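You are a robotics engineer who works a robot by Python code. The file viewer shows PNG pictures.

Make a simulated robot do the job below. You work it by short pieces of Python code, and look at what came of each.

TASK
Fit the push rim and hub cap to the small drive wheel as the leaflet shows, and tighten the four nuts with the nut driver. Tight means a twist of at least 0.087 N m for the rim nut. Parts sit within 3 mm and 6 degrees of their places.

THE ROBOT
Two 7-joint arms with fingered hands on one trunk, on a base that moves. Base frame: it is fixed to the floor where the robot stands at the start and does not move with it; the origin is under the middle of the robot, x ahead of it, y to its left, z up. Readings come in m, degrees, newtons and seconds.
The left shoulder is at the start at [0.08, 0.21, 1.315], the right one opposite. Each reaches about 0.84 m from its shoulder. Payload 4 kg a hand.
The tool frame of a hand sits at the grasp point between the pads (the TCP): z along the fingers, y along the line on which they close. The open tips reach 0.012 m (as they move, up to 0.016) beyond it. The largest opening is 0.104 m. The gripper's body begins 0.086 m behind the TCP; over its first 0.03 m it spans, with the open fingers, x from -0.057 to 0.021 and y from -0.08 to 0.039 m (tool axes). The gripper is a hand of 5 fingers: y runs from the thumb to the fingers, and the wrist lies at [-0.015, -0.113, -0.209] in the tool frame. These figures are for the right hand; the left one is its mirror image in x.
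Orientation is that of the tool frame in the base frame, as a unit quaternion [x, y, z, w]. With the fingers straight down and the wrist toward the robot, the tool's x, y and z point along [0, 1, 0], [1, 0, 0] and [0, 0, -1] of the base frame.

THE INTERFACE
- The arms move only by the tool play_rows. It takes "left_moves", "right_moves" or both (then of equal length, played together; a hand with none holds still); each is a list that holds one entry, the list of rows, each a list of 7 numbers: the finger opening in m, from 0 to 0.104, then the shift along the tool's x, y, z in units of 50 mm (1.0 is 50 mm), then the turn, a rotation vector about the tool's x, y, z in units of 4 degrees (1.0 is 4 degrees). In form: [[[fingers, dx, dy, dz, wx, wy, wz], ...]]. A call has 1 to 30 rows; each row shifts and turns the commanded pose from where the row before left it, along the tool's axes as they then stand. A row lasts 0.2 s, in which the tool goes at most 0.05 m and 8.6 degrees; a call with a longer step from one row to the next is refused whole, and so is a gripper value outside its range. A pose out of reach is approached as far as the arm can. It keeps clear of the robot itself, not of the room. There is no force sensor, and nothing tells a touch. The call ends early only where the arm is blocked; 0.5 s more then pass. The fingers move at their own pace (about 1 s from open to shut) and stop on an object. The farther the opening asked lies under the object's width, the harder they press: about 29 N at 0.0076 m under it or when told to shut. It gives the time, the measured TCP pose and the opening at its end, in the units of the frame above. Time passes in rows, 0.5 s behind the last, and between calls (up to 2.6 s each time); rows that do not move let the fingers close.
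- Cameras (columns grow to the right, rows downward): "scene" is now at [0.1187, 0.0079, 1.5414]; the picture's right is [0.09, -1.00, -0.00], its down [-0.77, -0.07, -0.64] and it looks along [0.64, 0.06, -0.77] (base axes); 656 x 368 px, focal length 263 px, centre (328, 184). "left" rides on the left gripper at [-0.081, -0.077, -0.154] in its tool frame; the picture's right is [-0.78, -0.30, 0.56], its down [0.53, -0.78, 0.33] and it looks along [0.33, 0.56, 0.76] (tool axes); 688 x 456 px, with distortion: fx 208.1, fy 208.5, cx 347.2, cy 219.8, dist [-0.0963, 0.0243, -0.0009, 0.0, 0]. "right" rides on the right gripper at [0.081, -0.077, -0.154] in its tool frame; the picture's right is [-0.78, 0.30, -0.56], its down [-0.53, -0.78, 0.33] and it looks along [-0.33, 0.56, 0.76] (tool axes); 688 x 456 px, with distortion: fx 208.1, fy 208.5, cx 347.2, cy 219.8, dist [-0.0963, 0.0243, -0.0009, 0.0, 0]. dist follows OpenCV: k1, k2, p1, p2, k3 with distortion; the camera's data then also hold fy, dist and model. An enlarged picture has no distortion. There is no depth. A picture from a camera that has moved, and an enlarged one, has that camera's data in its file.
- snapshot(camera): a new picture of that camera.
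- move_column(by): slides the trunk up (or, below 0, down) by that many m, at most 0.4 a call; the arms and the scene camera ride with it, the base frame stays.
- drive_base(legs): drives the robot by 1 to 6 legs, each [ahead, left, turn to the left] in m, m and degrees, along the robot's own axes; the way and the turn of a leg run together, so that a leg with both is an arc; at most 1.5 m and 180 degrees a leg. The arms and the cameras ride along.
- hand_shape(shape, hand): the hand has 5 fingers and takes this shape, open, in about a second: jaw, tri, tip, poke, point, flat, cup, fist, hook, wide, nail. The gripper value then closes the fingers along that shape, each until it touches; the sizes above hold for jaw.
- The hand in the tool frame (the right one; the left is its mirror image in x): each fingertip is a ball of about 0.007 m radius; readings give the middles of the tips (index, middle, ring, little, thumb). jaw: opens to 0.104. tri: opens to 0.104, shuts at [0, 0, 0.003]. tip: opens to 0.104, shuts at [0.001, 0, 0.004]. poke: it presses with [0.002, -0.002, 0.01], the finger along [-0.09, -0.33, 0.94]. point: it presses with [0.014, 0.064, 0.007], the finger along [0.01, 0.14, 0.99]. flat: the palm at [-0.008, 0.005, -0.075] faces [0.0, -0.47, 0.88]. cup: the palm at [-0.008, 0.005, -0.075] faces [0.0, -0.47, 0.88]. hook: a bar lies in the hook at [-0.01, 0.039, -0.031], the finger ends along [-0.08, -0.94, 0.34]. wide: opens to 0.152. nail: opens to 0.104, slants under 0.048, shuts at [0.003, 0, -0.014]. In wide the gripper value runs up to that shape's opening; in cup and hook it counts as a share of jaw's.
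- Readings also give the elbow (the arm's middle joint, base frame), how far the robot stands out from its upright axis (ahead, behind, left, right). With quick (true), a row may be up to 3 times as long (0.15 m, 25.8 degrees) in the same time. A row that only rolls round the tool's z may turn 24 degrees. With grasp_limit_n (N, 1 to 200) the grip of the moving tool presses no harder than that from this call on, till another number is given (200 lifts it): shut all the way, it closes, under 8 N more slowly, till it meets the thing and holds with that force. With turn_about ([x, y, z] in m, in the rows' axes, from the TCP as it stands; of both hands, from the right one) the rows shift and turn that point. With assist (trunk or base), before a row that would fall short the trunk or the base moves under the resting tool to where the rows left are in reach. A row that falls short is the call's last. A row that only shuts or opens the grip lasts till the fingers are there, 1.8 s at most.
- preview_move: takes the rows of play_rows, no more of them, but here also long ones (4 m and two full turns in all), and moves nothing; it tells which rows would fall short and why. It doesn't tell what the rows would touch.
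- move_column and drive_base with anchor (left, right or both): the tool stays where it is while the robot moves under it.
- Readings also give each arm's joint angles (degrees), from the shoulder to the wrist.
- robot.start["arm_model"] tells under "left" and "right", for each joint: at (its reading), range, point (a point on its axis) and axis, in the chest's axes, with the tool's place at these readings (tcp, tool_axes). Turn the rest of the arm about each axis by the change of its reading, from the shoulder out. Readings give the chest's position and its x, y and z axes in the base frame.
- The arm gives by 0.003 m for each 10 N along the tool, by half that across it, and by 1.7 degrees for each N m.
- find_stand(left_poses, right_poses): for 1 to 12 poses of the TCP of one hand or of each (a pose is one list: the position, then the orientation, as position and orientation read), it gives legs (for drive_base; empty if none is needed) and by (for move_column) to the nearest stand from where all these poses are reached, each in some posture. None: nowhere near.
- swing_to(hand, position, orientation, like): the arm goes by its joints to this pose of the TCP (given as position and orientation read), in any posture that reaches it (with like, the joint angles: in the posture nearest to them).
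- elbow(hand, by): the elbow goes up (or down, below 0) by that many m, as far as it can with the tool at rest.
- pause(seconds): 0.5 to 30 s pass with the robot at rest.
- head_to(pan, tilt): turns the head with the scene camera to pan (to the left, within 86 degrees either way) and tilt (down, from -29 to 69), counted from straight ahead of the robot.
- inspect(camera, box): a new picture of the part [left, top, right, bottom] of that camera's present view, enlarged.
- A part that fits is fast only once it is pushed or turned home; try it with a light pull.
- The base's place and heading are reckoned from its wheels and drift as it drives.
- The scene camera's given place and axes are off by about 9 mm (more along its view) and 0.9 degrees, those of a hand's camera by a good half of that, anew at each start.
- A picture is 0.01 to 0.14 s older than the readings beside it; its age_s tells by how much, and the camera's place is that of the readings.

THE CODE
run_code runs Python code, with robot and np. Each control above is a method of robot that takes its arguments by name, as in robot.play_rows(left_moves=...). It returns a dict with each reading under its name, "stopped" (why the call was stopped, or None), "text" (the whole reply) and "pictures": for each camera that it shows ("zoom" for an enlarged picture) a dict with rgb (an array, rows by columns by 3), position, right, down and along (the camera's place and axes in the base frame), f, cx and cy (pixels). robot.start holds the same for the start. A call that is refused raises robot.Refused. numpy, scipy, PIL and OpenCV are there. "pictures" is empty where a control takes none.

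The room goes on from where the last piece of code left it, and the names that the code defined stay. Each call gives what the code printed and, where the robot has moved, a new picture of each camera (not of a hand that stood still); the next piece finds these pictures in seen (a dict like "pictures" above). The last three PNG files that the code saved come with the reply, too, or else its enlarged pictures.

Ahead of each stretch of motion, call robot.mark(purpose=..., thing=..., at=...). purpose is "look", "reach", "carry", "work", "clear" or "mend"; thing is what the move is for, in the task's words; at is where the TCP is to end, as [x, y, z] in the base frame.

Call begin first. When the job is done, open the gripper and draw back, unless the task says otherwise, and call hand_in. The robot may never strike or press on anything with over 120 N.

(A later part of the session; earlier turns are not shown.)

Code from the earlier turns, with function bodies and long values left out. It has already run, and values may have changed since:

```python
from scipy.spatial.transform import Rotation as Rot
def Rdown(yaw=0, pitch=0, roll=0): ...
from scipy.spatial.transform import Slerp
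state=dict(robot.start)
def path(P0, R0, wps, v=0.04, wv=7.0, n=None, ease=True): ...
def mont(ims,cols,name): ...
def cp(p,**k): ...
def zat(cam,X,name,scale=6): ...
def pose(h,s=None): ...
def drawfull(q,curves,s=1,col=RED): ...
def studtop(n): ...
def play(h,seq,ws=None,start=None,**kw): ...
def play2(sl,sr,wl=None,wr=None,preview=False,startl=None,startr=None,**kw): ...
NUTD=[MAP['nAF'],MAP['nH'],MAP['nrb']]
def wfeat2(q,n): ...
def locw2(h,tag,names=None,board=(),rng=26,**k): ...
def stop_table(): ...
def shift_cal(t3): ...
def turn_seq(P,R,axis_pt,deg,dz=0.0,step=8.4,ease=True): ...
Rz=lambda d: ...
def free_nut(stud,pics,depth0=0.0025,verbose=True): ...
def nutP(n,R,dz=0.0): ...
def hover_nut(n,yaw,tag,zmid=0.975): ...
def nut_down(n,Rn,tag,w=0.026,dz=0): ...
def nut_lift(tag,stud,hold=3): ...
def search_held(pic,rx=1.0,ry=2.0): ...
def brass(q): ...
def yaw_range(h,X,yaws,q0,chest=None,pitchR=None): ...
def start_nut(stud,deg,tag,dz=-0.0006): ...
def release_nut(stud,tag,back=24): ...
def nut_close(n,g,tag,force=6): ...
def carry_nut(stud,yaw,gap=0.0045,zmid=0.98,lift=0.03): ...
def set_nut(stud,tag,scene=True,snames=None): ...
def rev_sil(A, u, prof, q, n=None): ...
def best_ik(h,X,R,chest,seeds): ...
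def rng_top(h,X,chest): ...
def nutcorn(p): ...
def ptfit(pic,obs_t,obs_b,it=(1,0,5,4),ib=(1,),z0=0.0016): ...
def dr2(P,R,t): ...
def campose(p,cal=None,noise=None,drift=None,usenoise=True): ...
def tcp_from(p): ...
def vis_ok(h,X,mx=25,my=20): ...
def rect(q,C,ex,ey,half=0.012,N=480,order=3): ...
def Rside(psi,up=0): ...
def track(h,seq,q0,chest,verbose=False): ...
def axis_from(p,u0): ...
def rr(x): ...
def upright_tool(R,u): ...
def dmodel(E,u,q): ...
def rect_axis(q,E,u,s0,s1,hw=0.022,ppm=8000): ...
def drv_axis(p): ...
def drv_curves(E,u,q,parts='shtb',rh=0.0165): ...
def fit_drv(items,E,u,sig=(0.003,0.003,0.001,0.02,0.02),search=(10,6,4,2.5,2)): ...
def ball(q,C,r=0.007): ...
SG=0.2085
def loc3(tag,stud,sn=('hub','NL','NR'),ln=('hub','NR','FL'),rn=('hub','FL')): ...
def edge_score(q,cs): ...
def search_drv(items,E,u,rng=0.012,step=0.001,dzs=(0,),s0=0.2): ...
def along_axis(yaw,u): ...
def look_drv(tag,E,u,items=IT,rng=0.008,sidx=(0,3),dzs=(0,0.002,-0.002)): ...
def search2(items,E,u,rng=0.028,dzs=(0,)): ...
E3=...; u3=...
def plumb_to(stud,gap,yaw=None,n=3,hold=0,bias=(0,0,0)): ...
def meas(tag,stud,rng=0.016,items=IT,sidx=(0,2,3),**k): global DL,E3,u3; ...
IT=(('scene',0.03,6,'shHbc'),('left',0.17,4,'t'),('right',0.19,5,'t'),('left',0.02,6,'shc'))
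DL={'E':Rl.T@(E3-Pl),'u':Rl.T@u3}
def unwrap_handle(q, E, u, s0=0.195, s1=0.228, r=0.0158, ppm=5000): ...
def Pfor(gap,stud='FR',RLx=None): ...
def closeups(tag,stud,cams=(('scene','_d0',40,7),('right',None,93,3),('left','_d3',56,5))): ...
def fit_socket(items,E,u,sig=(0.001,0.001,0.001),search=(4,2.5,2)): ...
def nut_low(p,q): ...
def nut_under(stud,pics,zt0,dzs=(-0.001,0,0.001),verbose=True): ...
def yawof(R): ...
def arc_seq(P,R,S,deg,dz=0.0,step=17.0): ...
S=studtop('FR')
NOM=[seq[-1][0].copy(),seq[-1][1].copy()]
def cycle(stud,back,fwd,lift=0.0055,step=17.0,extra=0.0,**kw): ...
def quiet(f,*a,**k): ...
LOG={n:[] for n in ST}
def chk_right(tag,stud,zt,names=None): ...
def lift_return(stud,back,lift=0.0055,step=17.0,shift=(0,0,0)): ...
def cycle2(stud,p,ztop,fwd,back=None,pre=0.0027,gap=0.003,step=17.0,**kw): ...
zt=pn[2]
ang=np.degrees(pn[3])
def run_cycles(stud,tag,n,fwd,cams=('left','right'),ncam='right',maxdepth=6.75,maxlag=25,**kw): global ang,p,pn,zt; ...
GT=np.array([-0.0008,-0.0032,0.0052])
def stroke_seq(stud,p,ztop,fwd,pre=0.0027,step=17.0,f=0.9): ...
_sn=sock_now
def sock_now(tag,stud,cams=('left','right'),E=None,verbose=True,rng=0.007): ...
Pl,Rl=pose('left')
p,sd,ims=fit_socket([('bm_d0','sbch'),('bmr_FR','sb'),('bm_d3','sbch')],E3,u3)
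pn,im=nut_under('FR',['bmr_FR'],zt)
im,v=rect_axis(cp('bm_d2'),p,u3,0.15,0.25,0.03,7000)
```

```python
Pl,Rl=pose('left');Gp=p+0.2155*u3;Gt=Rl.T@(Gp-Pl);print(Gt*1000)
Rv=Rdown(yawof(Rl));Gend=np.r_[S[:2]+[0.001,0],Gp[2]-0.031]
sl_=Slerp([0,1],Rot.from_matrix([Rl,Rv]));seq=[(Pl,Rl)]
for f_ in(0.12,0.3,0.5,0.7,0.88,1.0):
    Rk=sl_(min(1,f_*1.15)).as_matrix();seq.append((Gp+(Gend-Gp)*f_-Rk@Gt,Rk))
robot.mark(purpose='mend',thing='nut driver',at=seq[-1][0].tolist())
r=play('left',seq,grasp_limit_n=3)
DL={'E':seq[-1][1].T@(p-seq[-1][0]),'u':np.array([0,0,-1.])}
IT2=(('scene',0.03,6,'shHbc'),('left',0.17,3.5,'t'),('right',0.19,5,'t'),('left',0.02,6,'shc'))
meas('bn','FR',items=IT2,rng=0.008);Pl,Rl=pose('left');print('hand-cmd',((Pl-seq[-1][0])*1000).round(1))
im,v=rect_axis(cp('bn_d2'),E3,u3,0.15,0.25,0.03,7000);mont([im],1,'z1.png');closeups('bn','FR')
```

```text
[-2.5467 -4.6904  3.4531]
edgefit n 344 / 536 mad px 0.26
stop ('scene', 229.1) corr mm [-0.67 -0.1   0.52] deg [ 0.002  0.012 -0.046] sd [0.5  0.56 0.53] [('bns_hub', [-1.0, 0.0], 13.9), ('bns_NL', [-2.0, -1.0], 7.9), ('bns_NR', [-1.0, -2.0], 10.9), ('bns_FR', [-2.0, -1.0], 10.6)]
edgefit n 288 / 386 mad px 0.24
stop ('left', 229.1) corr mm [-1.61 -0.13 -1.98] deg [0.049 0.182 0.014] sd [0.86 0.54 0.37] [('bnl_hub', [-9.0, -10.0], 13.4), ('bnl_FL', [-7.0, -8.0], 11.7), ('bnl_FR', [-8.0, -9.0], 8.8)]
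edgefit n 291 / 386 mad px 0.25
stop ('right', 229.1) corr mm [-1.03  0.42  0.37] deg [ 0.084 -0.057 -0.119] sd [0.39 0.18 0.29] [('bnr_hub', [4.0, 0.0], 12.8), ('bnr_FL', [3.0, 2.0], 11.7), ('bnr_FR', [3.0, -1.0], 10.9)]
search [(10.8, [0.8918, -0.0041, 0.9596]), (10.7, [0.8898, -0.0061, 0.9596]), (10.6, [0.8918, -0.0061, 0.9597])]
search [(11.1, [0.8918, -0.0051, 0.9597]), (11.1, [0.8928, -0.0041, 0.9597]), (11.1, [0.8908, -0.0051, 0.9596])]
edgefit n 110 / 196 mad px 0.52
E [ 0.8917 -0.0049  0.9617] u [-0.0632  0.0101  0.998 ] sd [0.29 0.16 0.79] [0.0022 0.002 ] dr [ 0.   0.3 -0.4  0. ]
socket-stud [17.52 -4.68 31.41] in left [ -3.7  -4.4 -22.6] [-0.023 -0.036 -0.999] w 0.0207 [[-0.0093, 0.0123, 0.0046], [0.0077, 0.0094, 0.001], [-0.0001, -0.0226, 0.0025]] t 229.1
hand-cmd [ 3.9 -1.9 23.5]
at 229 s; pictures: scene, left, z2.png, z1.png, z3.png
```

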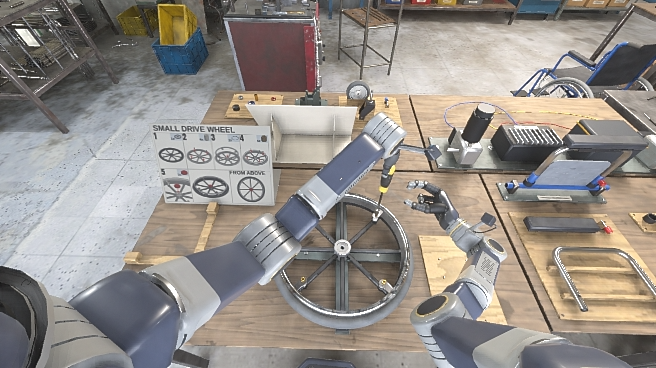

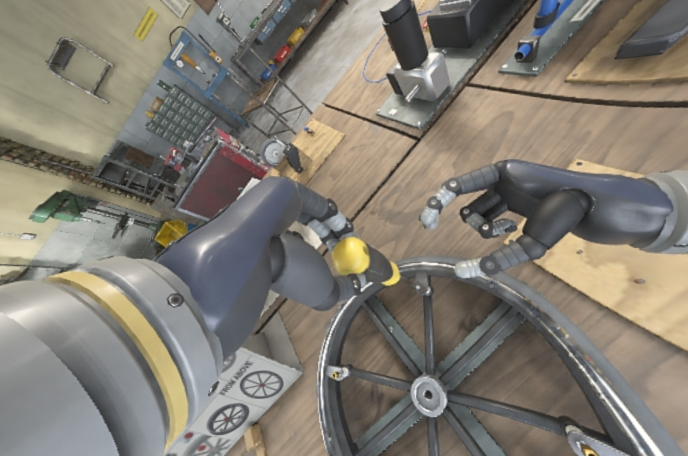

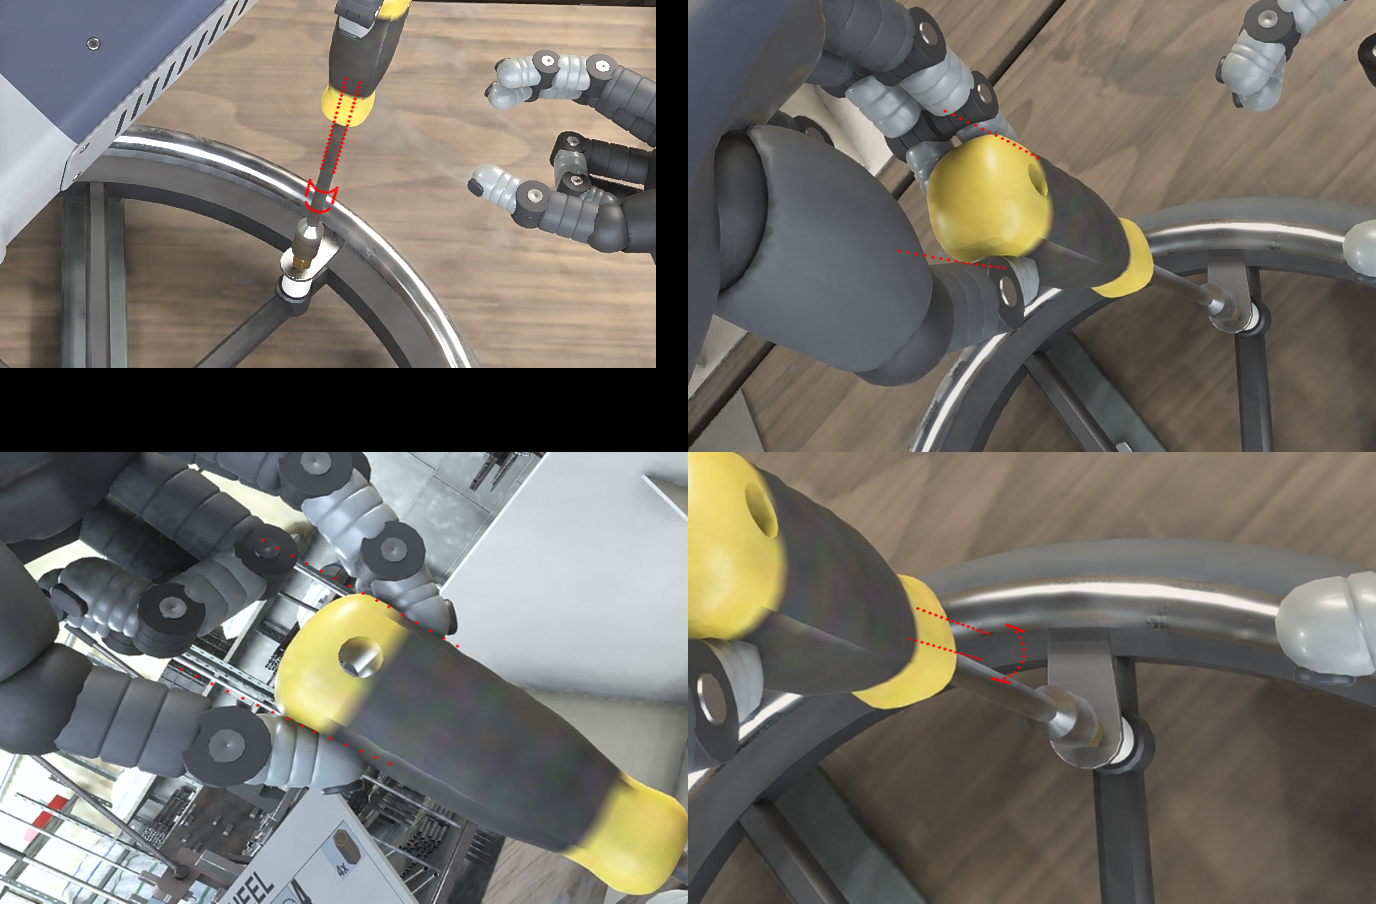

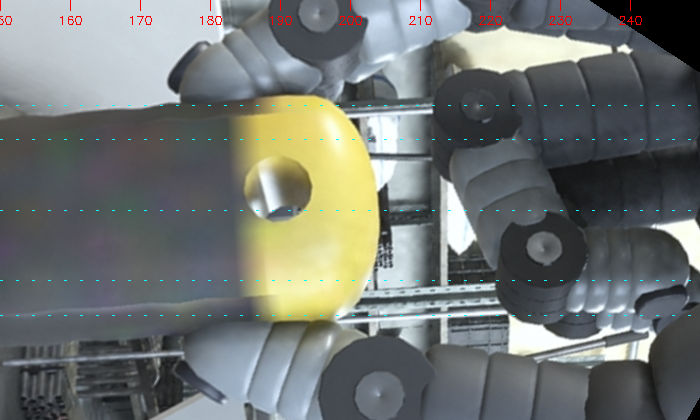

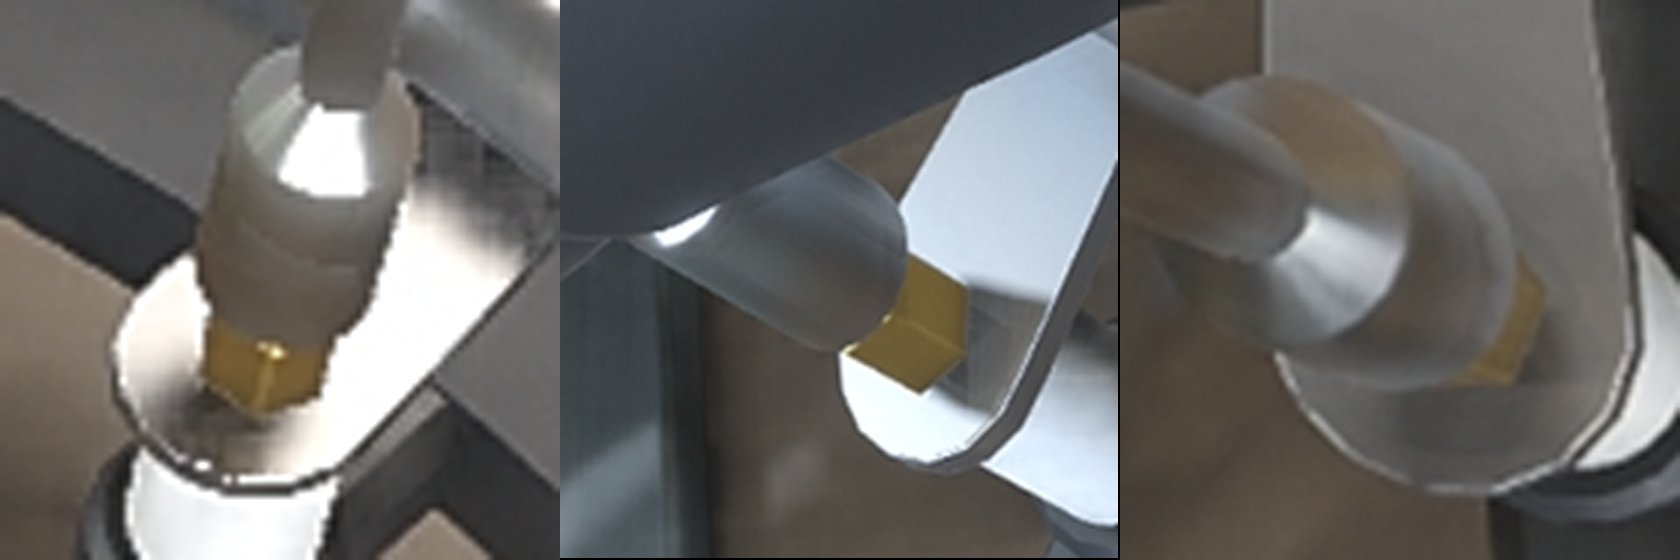

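```python
print(r['stopped'],r['text'][:200])
Pc,Rc=seq[-1]
seq2=[(Pc+[0,0,z],Rc) for z in(0.008,0.016,0.0208)]
robot.mark(purpose='mend',thing='nut driver',at=seq2[-1][0].tolist())
r=play('left',seq2,start=(Pc,Rc),grasp_limit_n=8);NOM=[seq2[-1][0].copy(),Rc.copy()]
Pl,Rl=pose('left');DL={'E':Rl.T@(p-Pl),'u':np.array([0,0,-1.])}
meas('bo','FR',items=IT2,rng=0.008);Pl,Rl=pose('left');print('hand-cmd',((Pl-NOM[0])*1000).round(1))
im,v=rect_axis(cp('bo_d2'),E3,u3,0.15,0.25,0.03,7000);mont([im],1,'z1.png');closeups('bo','FR')
pn,im=nut_under('FR',['bor_FR'],zt)
```

```text
None t: 229.1
left_position: [0.8844, 0.0014, 1.1471]
left_orientation: [0.804, 0.594, 0.004, 0.016]
left_width: 0.0207
left_shape: tri
left_fingertips: [[-0.0093, 0.0123, 0.0046], [0.0077, 0.0094, 0.001],
edgefit n 346 / 536 mad px 0.27
stop ('scene', 230.2) corr mm [-0.57 -0.11  0.38] deg [ 0.005  0.013 -0.049] sd [0.5  0.56 0.53] [('bos_hub', [-1.0, 0.0], 14.0), ('bos_NL', [-2.0, -1.0], 7.6), ('bos_NR', [-1.0, -2.0], 11.0), ('bos_FR', [-1.0, -1.0], 10.8)]
edgefit n 290 / 386 mad px 0.23
stop ('left', 230.2) corr mm [-0.78 -0.63 -2.63] deg [-0.035  0.203 -0.11 ] sd [0.87 0.54 0.37] [('bol_hub', [-10.0, -3.0], 13.8), ('bol_FL', [-8.0, -1.0], 11.7), ('bol_FR', [-9.0, -4.0], 9.1)]
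edgefit n 296 / 386 mad px 0.26
stop ('right', 230.2) corr mm [-2.53  1.81 -0.75] deg [-0.003  0.015 -0.073] sd [0.38 0.18 0.29] [('bor_hub', [3.0, -11.0], 13.1), ('bor_FL', [2.0, -6.0], 11.4), ('bor_FR', [2.0, -11.0], 10.4)]
search [(11.0, [0.8758, -0.0013, 0.9328]), (10.8, [0.8778, -0.0013, 0.9329]), (10.2, [0.8778, 0.0007, 0.9329])]
search [(12.6, [0.8768, -0.0003, 0.9349]), (12.5, [0.8768, -0.0003, 0.9329]), (11.5, [0.8778, -0.0003, 0.9329])]
edgefit n 135 / 196 mad px 0.31
E [ 0.8765 -0.0005  0.9355] u [-0.016  -0.0013  0.9999] sd [0.24 0.14 0.59] [0.002  0.0018] dr [ 0.  -0.3  0.2  0. ]
socket-stud [ 2.41 -0.22  5.27] in left [-3.8 -7.6  4.7] [-0.01  -0.005 -1.   ] w 0.0159 [[-0.0082, 0.0121, 0.0042], [0.0088, 0.0097, 0.0019], [-0.0001, -0.0211, 0.0025]] t 230.2
hand-cmd [ 1.2 -0.2  4.3]
FR depth mm 5.06 ang 52.5 score 10.7
at 230 s; pictures: scene, left, z2.png, z1.png, z3.png
```

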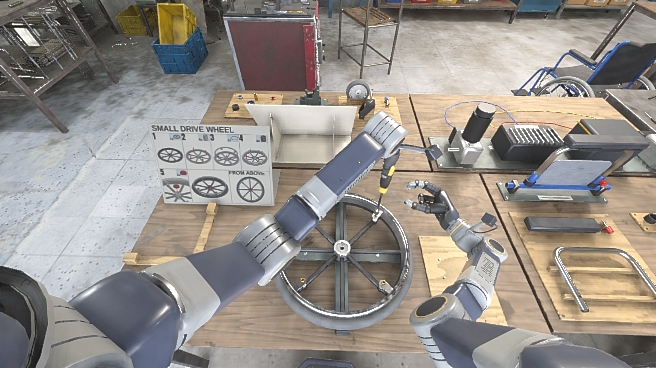

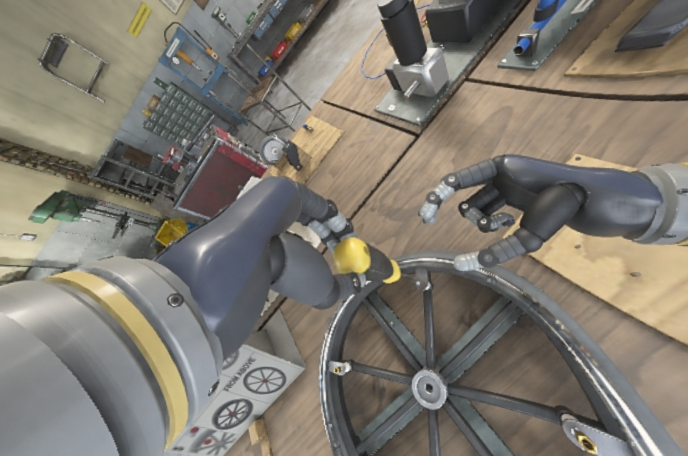

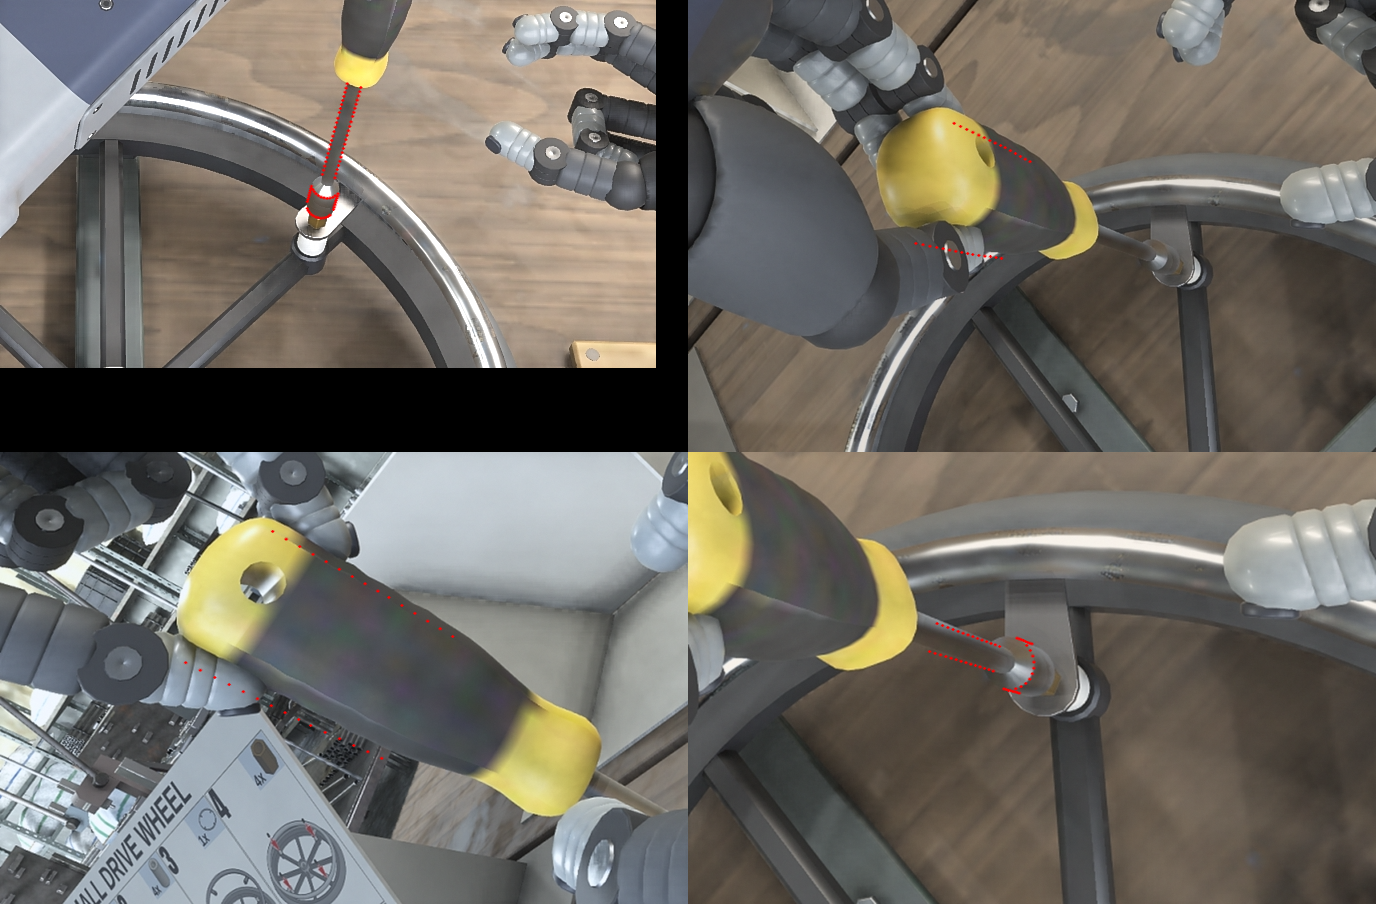

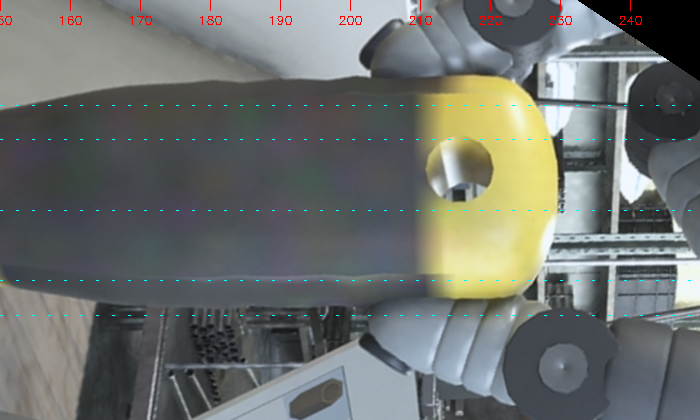

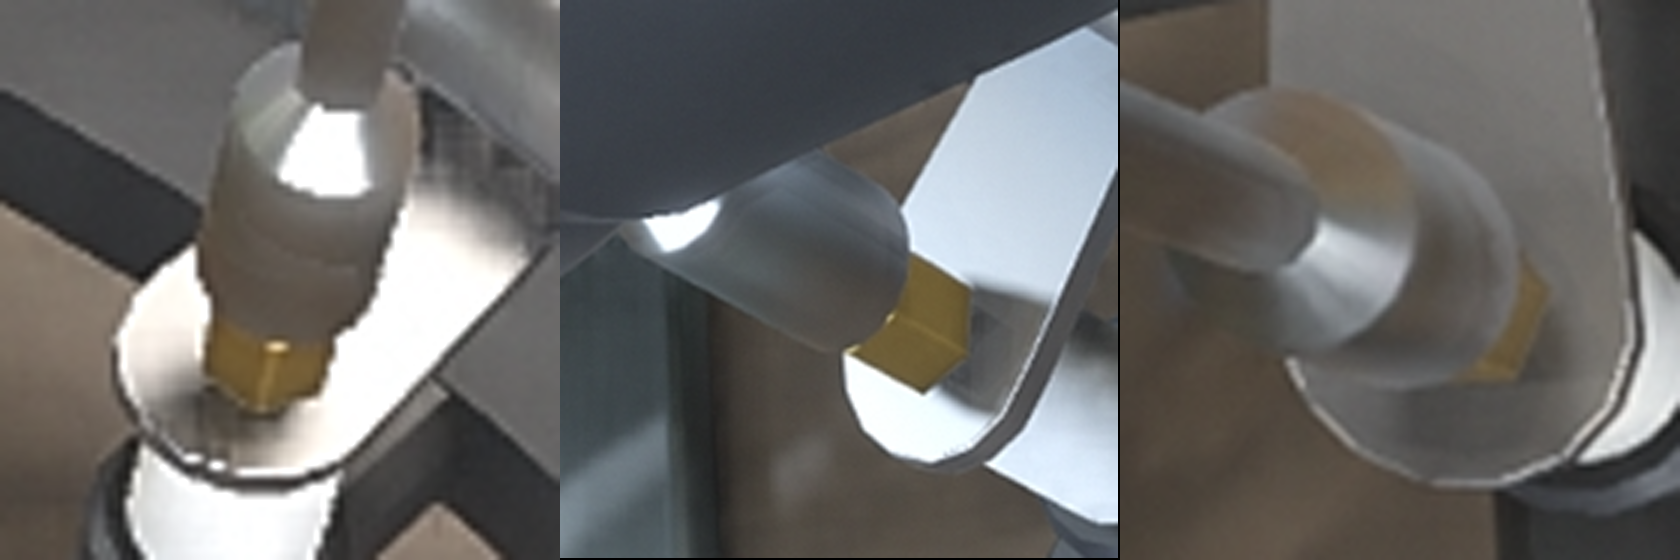

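```python
Es,us=E3,np.array([0.0,-0.003,1.]);E3,u3,o=fit_drv([('bo_d0','shHbc'),('bo_d1','t'),('bo_d2','t'),('bo_d3','shc')],Es,us/np.linalg.norm(us),sig=(0.002,0.002,0.001,0.01,0.01),search=(6,4,2.5,2))
P,R=pose('right');RS=Rside(75);X=E3+0.100*u3;PS=X-RS@np.array([0,-0.001,0.003])
robot.mark(purpose='mend',thing='nut driver',at=PS.tolist())
sr=path(P,R,[(PS-0.03*RS[:,2],RS),(PS,RS)],n=4)
sl=[(NOM[0]+[0,0,0.0025*min(1,(i+1)/2)],NOM[1]) for i in range(4)]
r=play2(sl,sr,[0.0]*4,[0.034,0.028,0.026,0.026],startl=tuple(NOM));NOM[0]=sl[-1][0].copy()
i=locw2('right','bp',['FR','FL'],rng=22,sp=0.0012,sr=0.1)
P,R=pose('right');print('shaft in right',(R.T@(X-P)*1000).round(1))
zat('right',X,'bp_r',4);q=cp('bp_r');zat('scene',X,'bp_s');q2=cp('bp_s')
mont([drawfull(q,drv_curves(E3,u3,q,'shHt')),drawfull(q2,drv_curves(E3,u3,q2,'shHt'))],2,'z2.png')
```

```text
edgefit n 167 / 196 mad px 0.28
E [ 0.8764 -0.0004  0.9353] u [-0.003  -0.0067  1.    ] sd [0.21 0.12 0.48] [0.0016 0.0014] dr [ 0.   0.8 -0.1  0. ]
left [0.8835 0.0004 1.1504] err [ 3.1 -0.4  3.4] [-0.24 -0.51 -0.29] w 0.0155
right [ 0.8786 -0.002   1.0348] err [ 2.3  2.3 -0.5] [ 0.15  0.31 -0.05] w 0.0249
t 231.4 rows 4
edgefit n 155 / 300 mad px 0.26
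stop ('right', 231.4) corr mm [-0.56  1.01 -1.42] deg [-0.064  0.043 -0.08 ] sd [0.44 0.17 0.6 ] [('bpr_FR', [-3.0, -7.0], 5.3), ('bpr_FL', [-4.0, -2.0], 11.2)]
shaft in right [ 2.1 -2.  -0.4]
at 231 s; pictures: scene, right, z2.png
```

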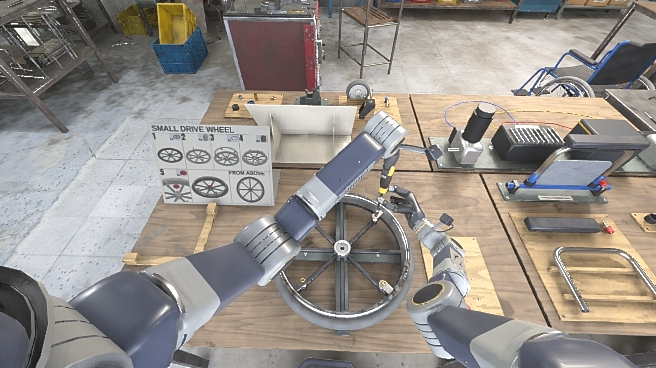

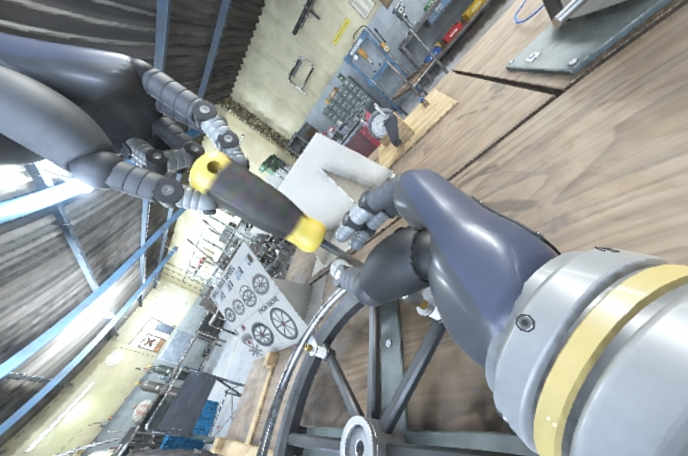

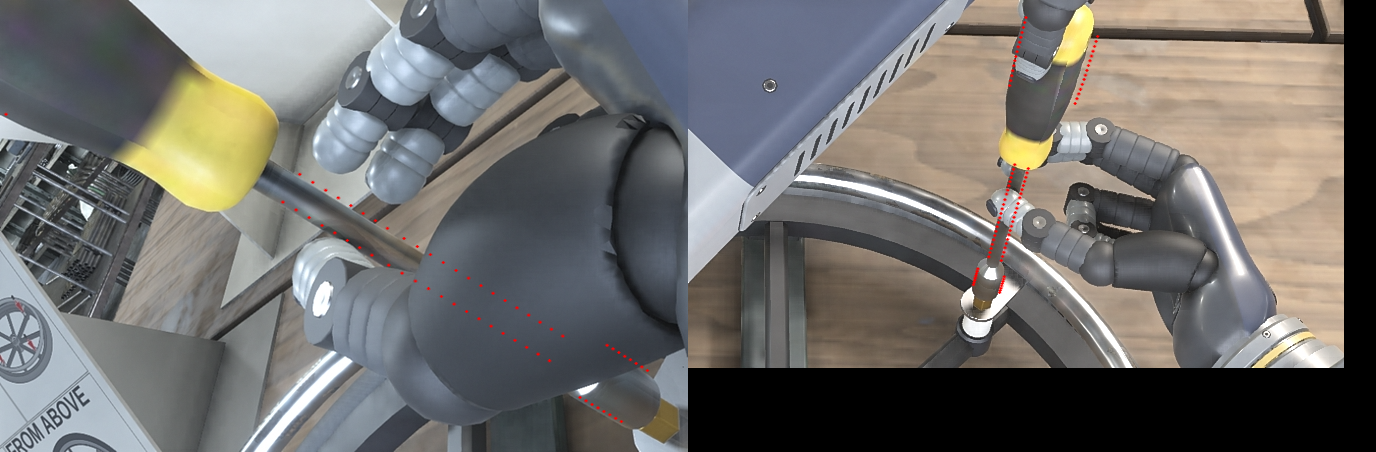

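```python
quiet(locw2,'scene','bp',['hub','NL','NR','FR']);quiet(locw2,'left','bp',['hub','FL'],rng=30,sp=0.002,sr=0.2)
zat('right',E3+0.19*u3,'bp_r2',4);zat('left',E3+0.17*u3,'bp_l',4)
E3,u3,o=fit_drv([('bp_s','shbc'),('bp_r','Hs'),('bp_r2','t'),('bp_l','t')],E3,u3,sig=(0.001,0.001,0.0005,0.015,0.015),search=(10,6,4,2.5,2))
P,R=pose('right');X=E3+0.100*u3;e=R.T@(X-P);print('shaft in right',(e*1000).round(1))
PS=P+R@np.array([0,e[1]+0.001,e[2]-0.003])
play('right',[(PS,R),(PS,R),(PS,R)],ws=[0.018,0.014,0.0],grasp_limit_n=8)
print(state['right_width'],state['right_fingertips'],state['t'])
quiet(locw2,'scene','bq',['hub','NL','NR','FR']);quiet(locw2,'left','bq',['hub','FL'],rng=30,sp=0.002,sr=0.2);quiet(locw2,'right','bq',['FR','FL'],rng=22,sp=0.0012,sr=0.1)
zat('right',X,'bq_r',4);zat('scene',X,'bq_s');zat('right',E3+0.19*u3,'bq_r2',4);zat('left',E3+0.17*u3,'bq_l',4)
E3,u3,o=fit_drv([('bq_s','shbc'),('bq_r','Hs'),('bq_r2','t'),('bq_l','t')],E3,u3,sig=(0.002,0.002,0.0005,0.015,0.015),search=(10,6,4,2.5,2));mont(o,2,'z2.png')
P,R=pose('right');Pl,Rl=pose('left');print('socket',((E3-S)*1000).round(1),'shaft in right',(R.T@(E3+0.1*u3-P)*1000).round(1),'in left',(Rl.T@(E3+SG*u3-Pl)*1000).round(1))
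```

```text
edgefit n 132 / 158 mad px 0.39
E [ 0.8755 -0.0001  0.9357] u [ 0.0006 -0.0056  1.    ] sd [0.18 0.16 0.37] [0.0021 0.002 ] dr [0.  0.  0.1 0.7]
shaft in right [ 2.5 -2.6 -0.2]
0.0048 [[0.0091, 0.007, 0.0041], [-0.0098, 0.0072, 0.0042], [-0.0248, -0.0073, -0.06], [-0.0356, -0.0076, -0.0661], [0.0, -0.0113, 0.0017]] 233.8
edgefit n 136 / 158 mad px 0.28
E [ 0.8753 -0.0001  0.9359] u [-0.0066 -0.0101  0.9999] sd [0.18 0.16 0.36] [0.0017 0.0016] dr [0.  0.  0.3 0.8]
socket [1.2 0.1 5.6] shaft in right [ 1.6 -2.5  3.6] in left [-4.7 -5.9  4.7]
at 234 s; pictures: scene, right, z2.png
```

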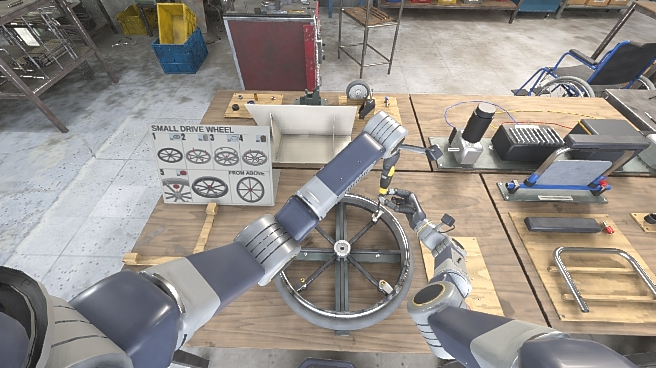

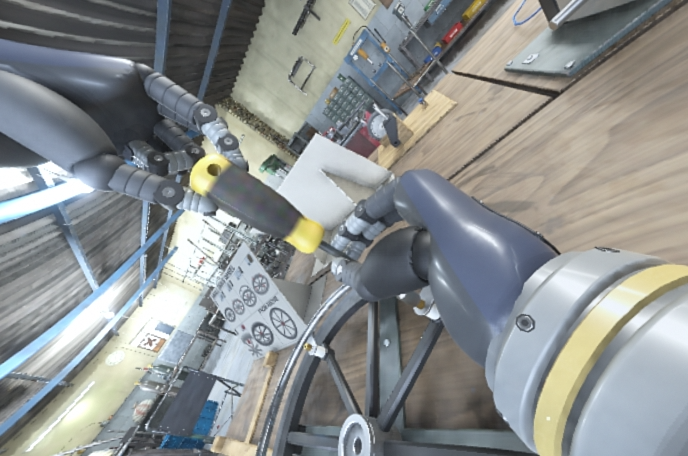

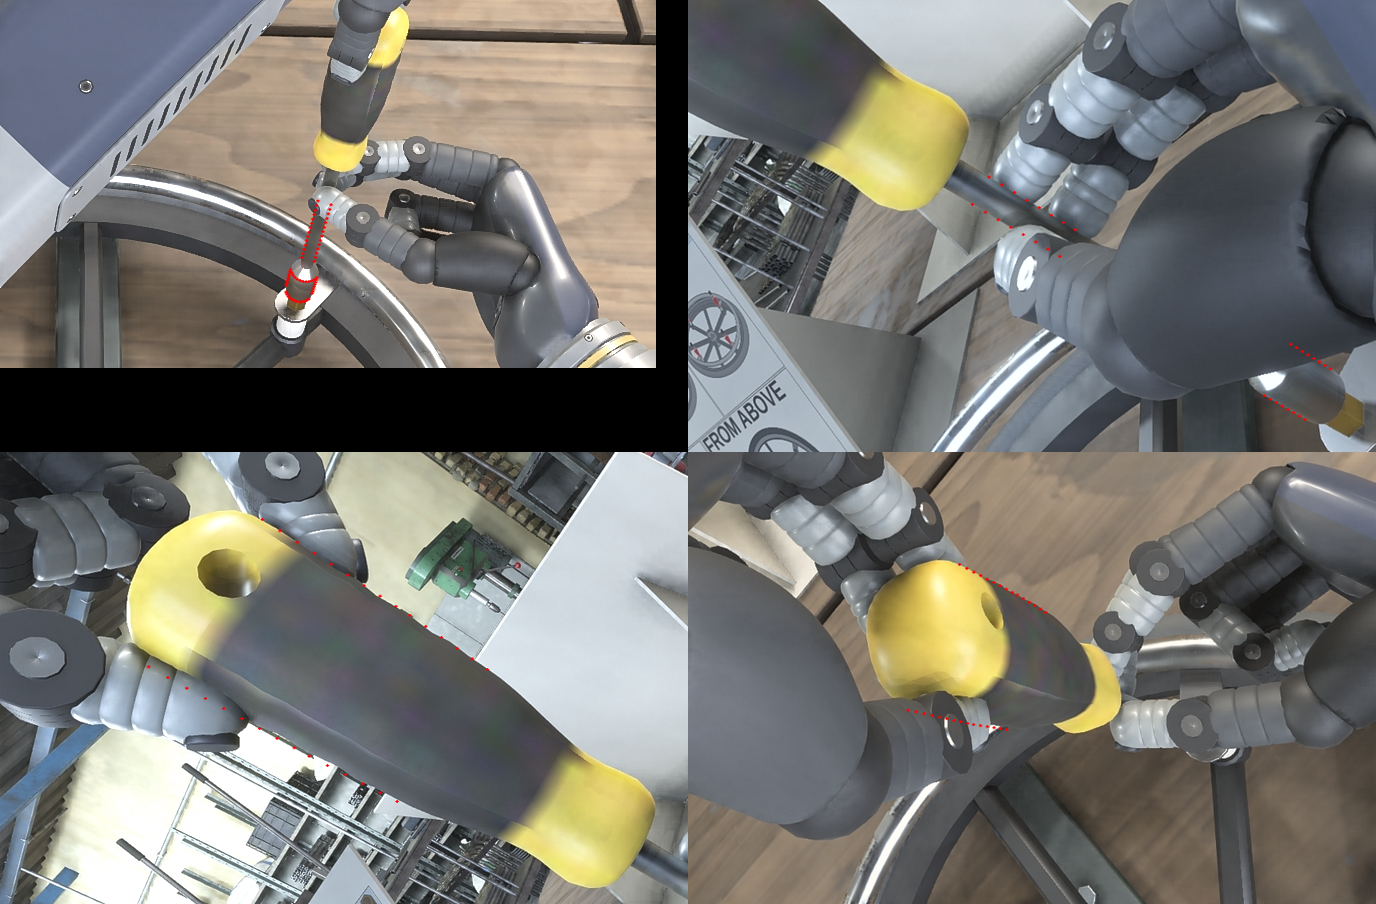

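```python
Pl,Rl=pose('left');SG2=0.178;Rv=Rdown(yawof(Rl));G2=E3+SG2*u3;PL=G2-Rv@np.array([0,-0.002,0])
# the command stands about 2 mm under the hand; allow for that
Pc=Pl-[0,0,0.002]
seq=[(Pc+[0,0,0.001],Rl),(np.r_[PL[:2]*0.6+Pl[:2]*0.4,Pl[2]-0.003],Rl),(np.r_[PL[:2],Pl[2]-0.014],Rv),(PL+[0,0,0.007],Rv),(PL,Rv)]
robot.mark(purpose='mend',thing='nut driver',at=PL.tolist())
play('left',seq,ws=[0.046]*5,start=(Pc,Rl))
def look2(tag,E,u,sig=(0.002,0.002,0.0005,0.015,0.015)):
    quiet(locw2,'scene',tag,['hub','NL','NR','FR']);quiet(locw2,'left',tag,['hub','FL'],rng=30,sp=0.002,sr=0.2);quiet(locw2,'right',tag,['FR','FL'],rng=22,sp=0.0012,sr=0.1)
    X=E+0.1*u;zat('right',X,tag+'_r',4);zat('scene',X,tag+'_s');zat('right',E+0.19*u,tag+'_r2',3.5);zat('left',E+0.18*u,tag+'_l',3.5)
    E,u,o=fit_drv([(tag+'_s','shbc'),(tag+'_r','Hs'),(tag+'_r2','t'),(tag+'_l','t')],E,u,sig=sig,search=(12,8,5,3,2));mont(o,2,'z2.png')
    P,R=pose('right');Pl,Rl=pose('left');print('socket',((E-S)*1000).round(1),'shaft in right',(R.T@(E+0.1*u-P)*1000).round(1),'in left',(Rl.T@(E+SG2*u-Pl)*1000).round(1),(Rl.T@u).round(3),state['left_width'],[state['left_fingertips'][i] for i in(0,1,4)],state['t'])
    return E,u
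E3,u3=look2('br',E3,u3)
```

```text
edgefit n 133 / 158 mad px 0.28
E [ 0.8742 -0.      0.9359] u [-0.0019 -0.0043  1.    ] sd [0.18 0.16 0.35] [0.0019 0.0017] dr [ 0.   0.  -0.   0.5]
socket [0.  0.2 5.6] shaft in right [ 2.  -3.3  4.2] in left [ 1.1 -1.2 -2.4] [-0.001 -0.008 -1.   ] 0.0472 [[-0.0091, 0.0292, 0.0034], [0.0094, 0.0298, 0.0032], [-0.0004, -0.0314, 0.0032]] 236.0
at 236 s; pictures: scene, left, z2.png
```

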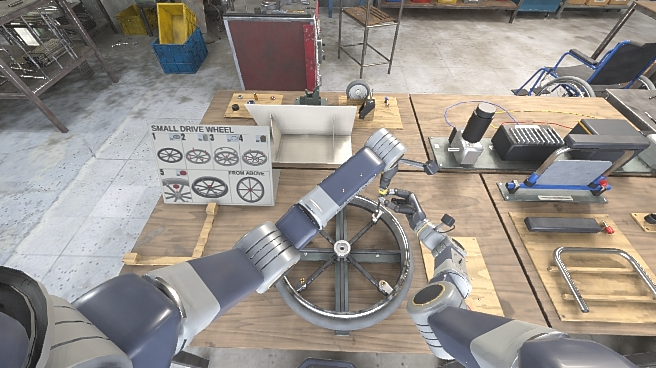

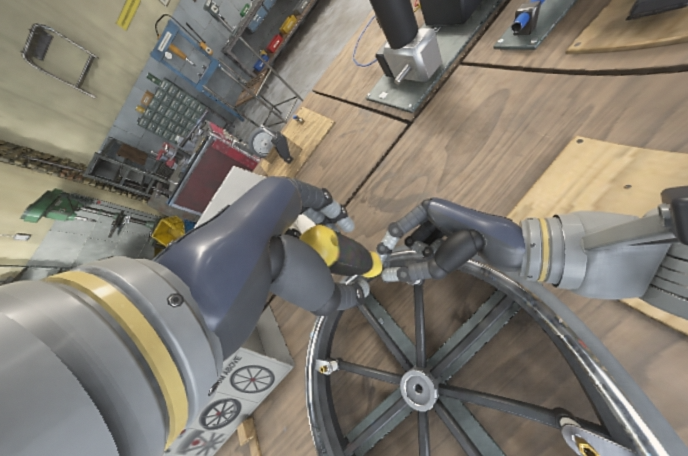

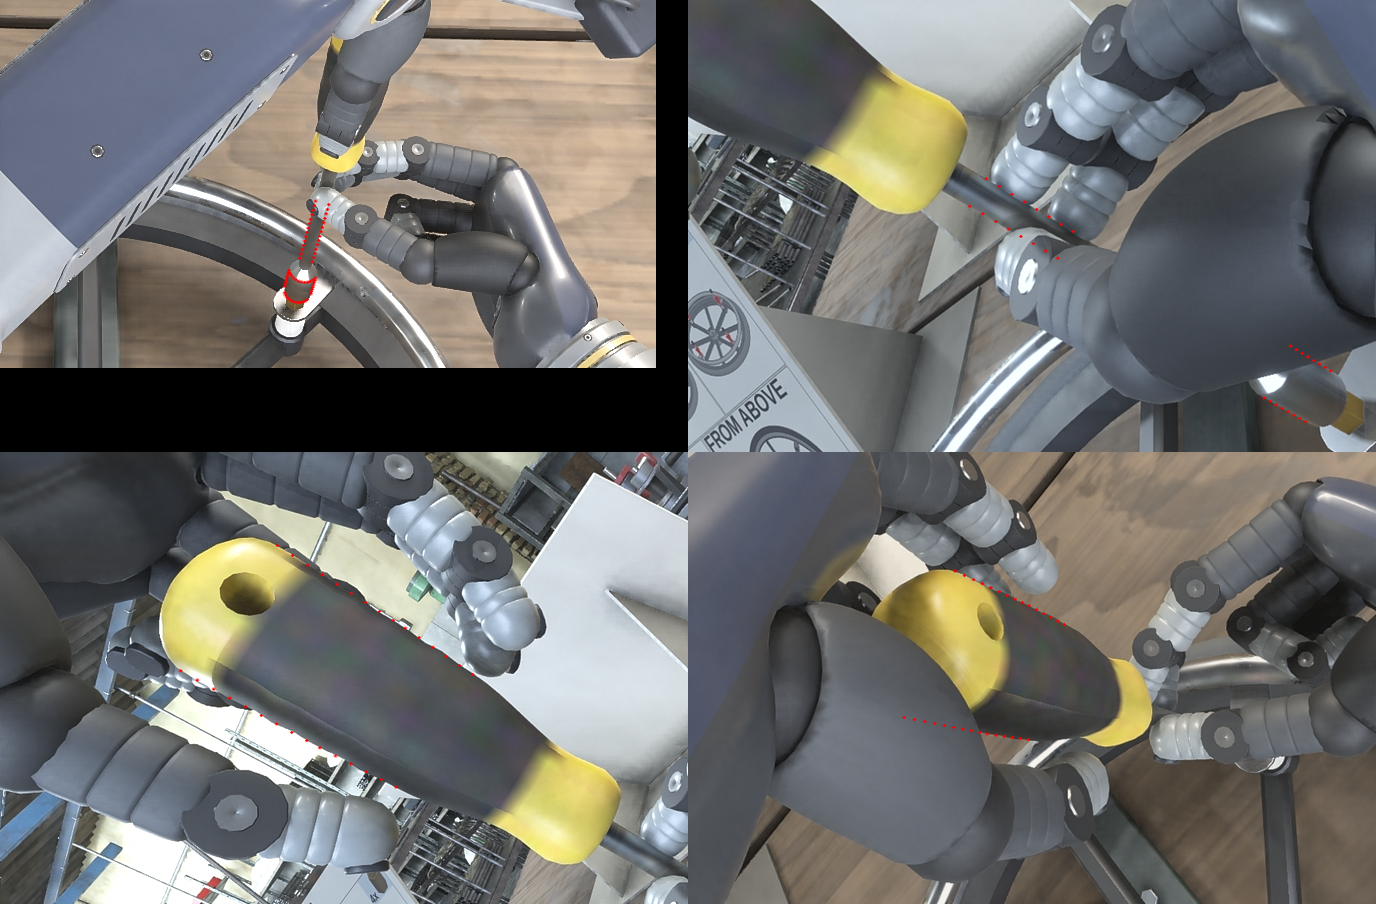

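```python
Pl,Rl=pose('left');PL=Pl+Rl@np.array([0.0008,0.0012,-0.0022])
play('left',[(PL,Rl)]*4,ws=[0.04,0.0,0.0,0.0],grasp_limit_n=14)
E3,u3=look2('bs',E3,u3)
```

```text
edgefit n 138 / 158 mad px 0.3
E [ 0.8742 -0.0001  0.9358] u [-0.0038 -0.0053  1.    ] sd [0.18 0.16 0.36] [0.0017 0.0016] dr [ 0.   0.  -0.1  0.4]
socket [0.1 0.2 5.6] shaft in right [ 2.  -3.5  4.2] in left [-0.4 -2.5 -0.2] [-0.003 -0.01  -1.   ] 0.0254 [[-0.0092, 0.0159, 0.0045], [0.0096, 0.0163, 0.0039], [0.0, -0.0245, 0.0035]] 238.1
at 238 s; pictures: scene, left, z2.png
```

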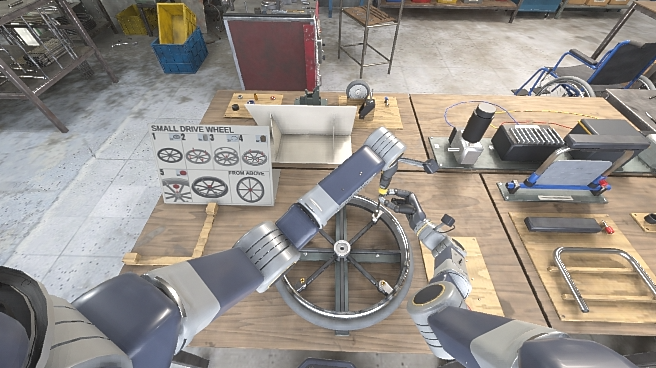

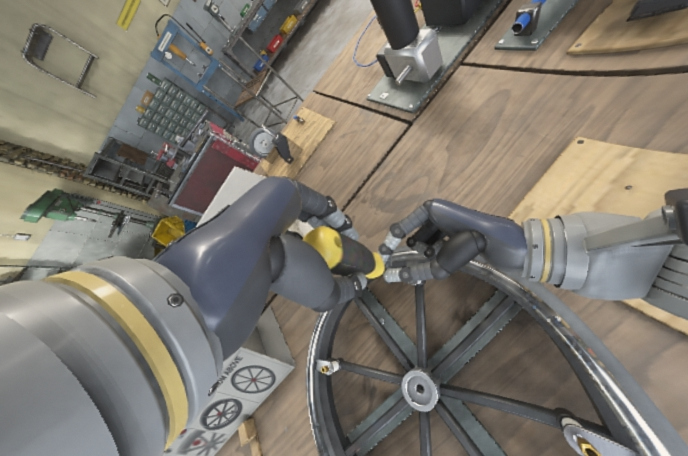

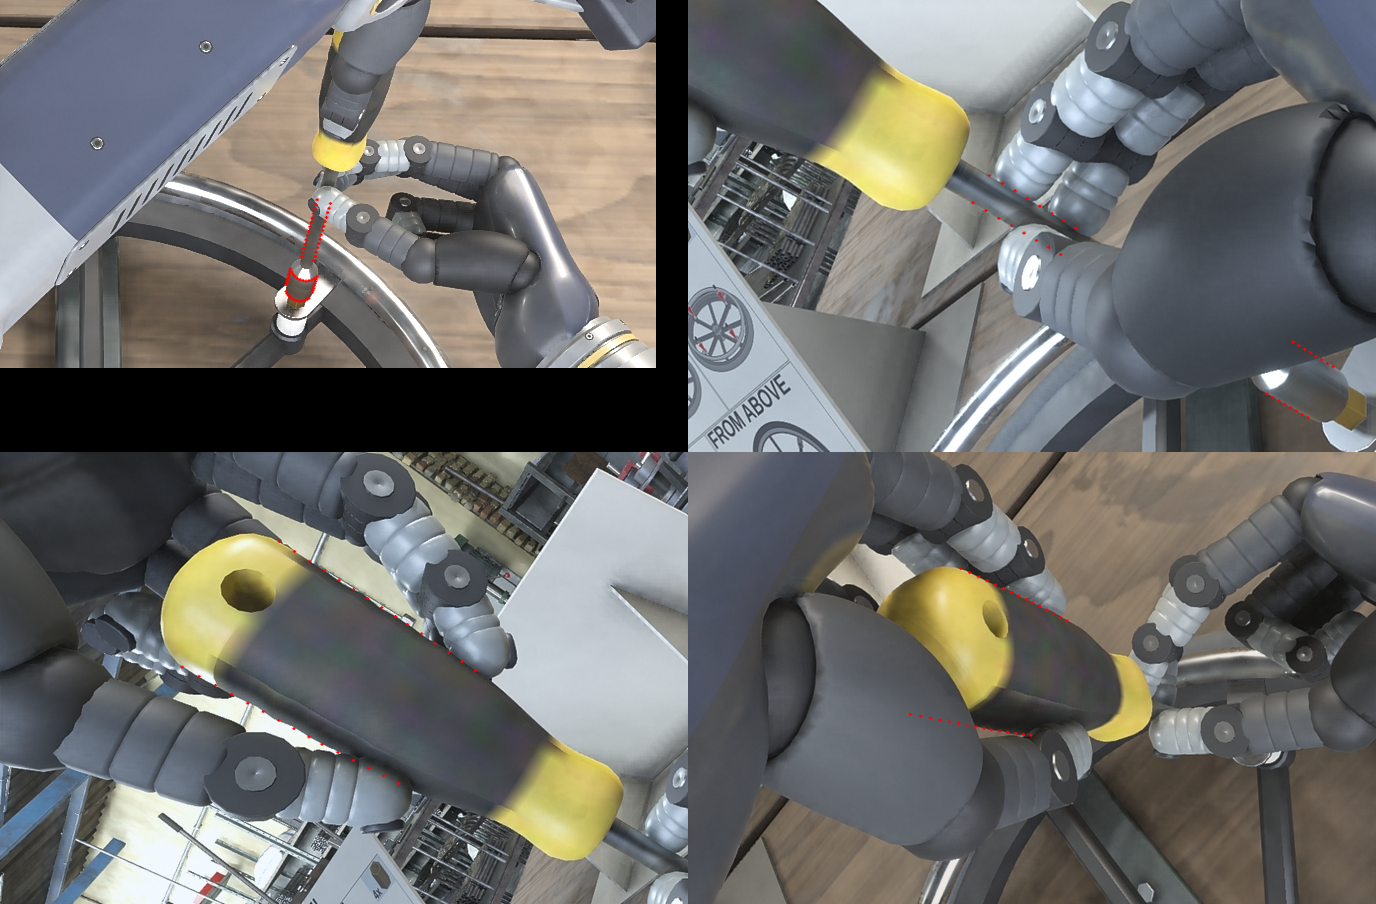

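```python
P,R=pose('right');Pl,Rl=pose('left');dR=RS[:,2]
PW=np.array([0.852,-0.078,1.075])
sr=[(P-0.0005*dR,R),(P-0.003*dR,R)]+path(P-0.003*dR,R,[(P-0.04*dR+[0,0,0.008],RS),(PW,RS)],n=4)
sl=[(Pl-[0,0,0.001],Rl),(Pl-[0,0,0.002],Rl)]+[(Pl-[0,0,0.002],Rl)]*4
robot.mark(purpose='clear',thing='nut driver',at=PW.tolist())
r=play2(sl,sr,[0.0]*6,[0.03]*6);NOM=[sl[-1][0].copy(),Rl.copy()]
SG=SG2;DL={'E':Rl.T@(E3-Pl),'u':Rl.T@u3}
IT2=(('scene',0.03,6,'shHbc'),('left',0.16,3.5,'t'),('right',0.19,5,'t'),('left',0.02,6,'shc'))
meas('bt','FR',items=IT2,rng=0.008);closeups('bt','FR');pn,im=nut_under('FR',['btr_FR'],zt)
```

```text
left [ 0.8779 -0.0003  1.1143] err [1.8 1.1 2.6] [ 0.02 -0.27 -0.01] w 0.0242
right [ 0.85   -0.079   1.0773] err [-2.  -1.   2.3] [-0.08  0.09  0.22] w 0.0309
t 239.8 rows 6
edgefit n 353 / 536 mad px 0.26
stop ('scene', 239.8) corr mm [-0.5  -0.15  0.24] deg [ 0.005  0.016 -0.052] sd [0.49 0.56 0.53] [('bts_hub', [-1.0, 0.0], 14.0), ('bts_NL', [-2.0, -1.0], 7.5), ('bts_NR', [-1.0, -2.0], 11.1), ('bts_FR', [-1.0, -1.0], 10.8)]
edgefit n 286 / 386 mad px 0.24
stop ('left', 239.8) corr mm [-1.14 -0.33 -1.1 ] deg [-0.044  0.199 -0.031] sd [0.79 0.46 0.34] [('btl_hub', [-9.0, -6.0], 13.5), ('btl_FL', [-7.0, -4.0], 11.7), ('btl_FR', [-9.0, -5.0], 8.9)]
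edgefit n 291 / 386 mad px 0.27
stop ('right', 239.8) corr mm [-0.31  0.38 -0.82] deg [-0.001 -0.032 -0.159] sd [0.38 0.18 0.29] [('btr_hub', [-2.0, 4.0], 13.0), ('btr_FL', [-2.0, 3.0], 11.7), ('btr_FR', [-2.0, 0.0], 10.2)]
search [(15.8, [0.8746, 0.0004, 0.935]), (14.9, [0.8726, 0.0004, 0.935]), (14.6, [0.8706, 0.0004, 0.935])]
search [(17.6, [0.8746, -0.0006, 0.935]), (16.6, [0.8756, 0.0004, 0.933]), (16.3, [0.8746, -0.0006, 0.933])]
edgefit n 171 / 196 mad px 0.29
E [ 0.875  -0.0001  0.9348] u [-0.007 -0.003  1.   ] sd [0.21 0.12 0.52] [0.0016 0.0013] dr [ 0.   0.4 -0.3  0. ]
socket-stud [0.87 0.14 4.56] in left [-0.6 -2.4 -0. ] [-0.002 -0.012 -1.   ] w 0.0242 [[-0.0092, 0.0159, 0.0045], [0.0088, 0.016, 0.0048], [0.0, -0.0245, 0.0035]] t 239.8
FR depth mm 5.1 ang 54.3 score 11.3
at 240 s; pictures: scene, right, z1.png, z2.png, z3.png
```

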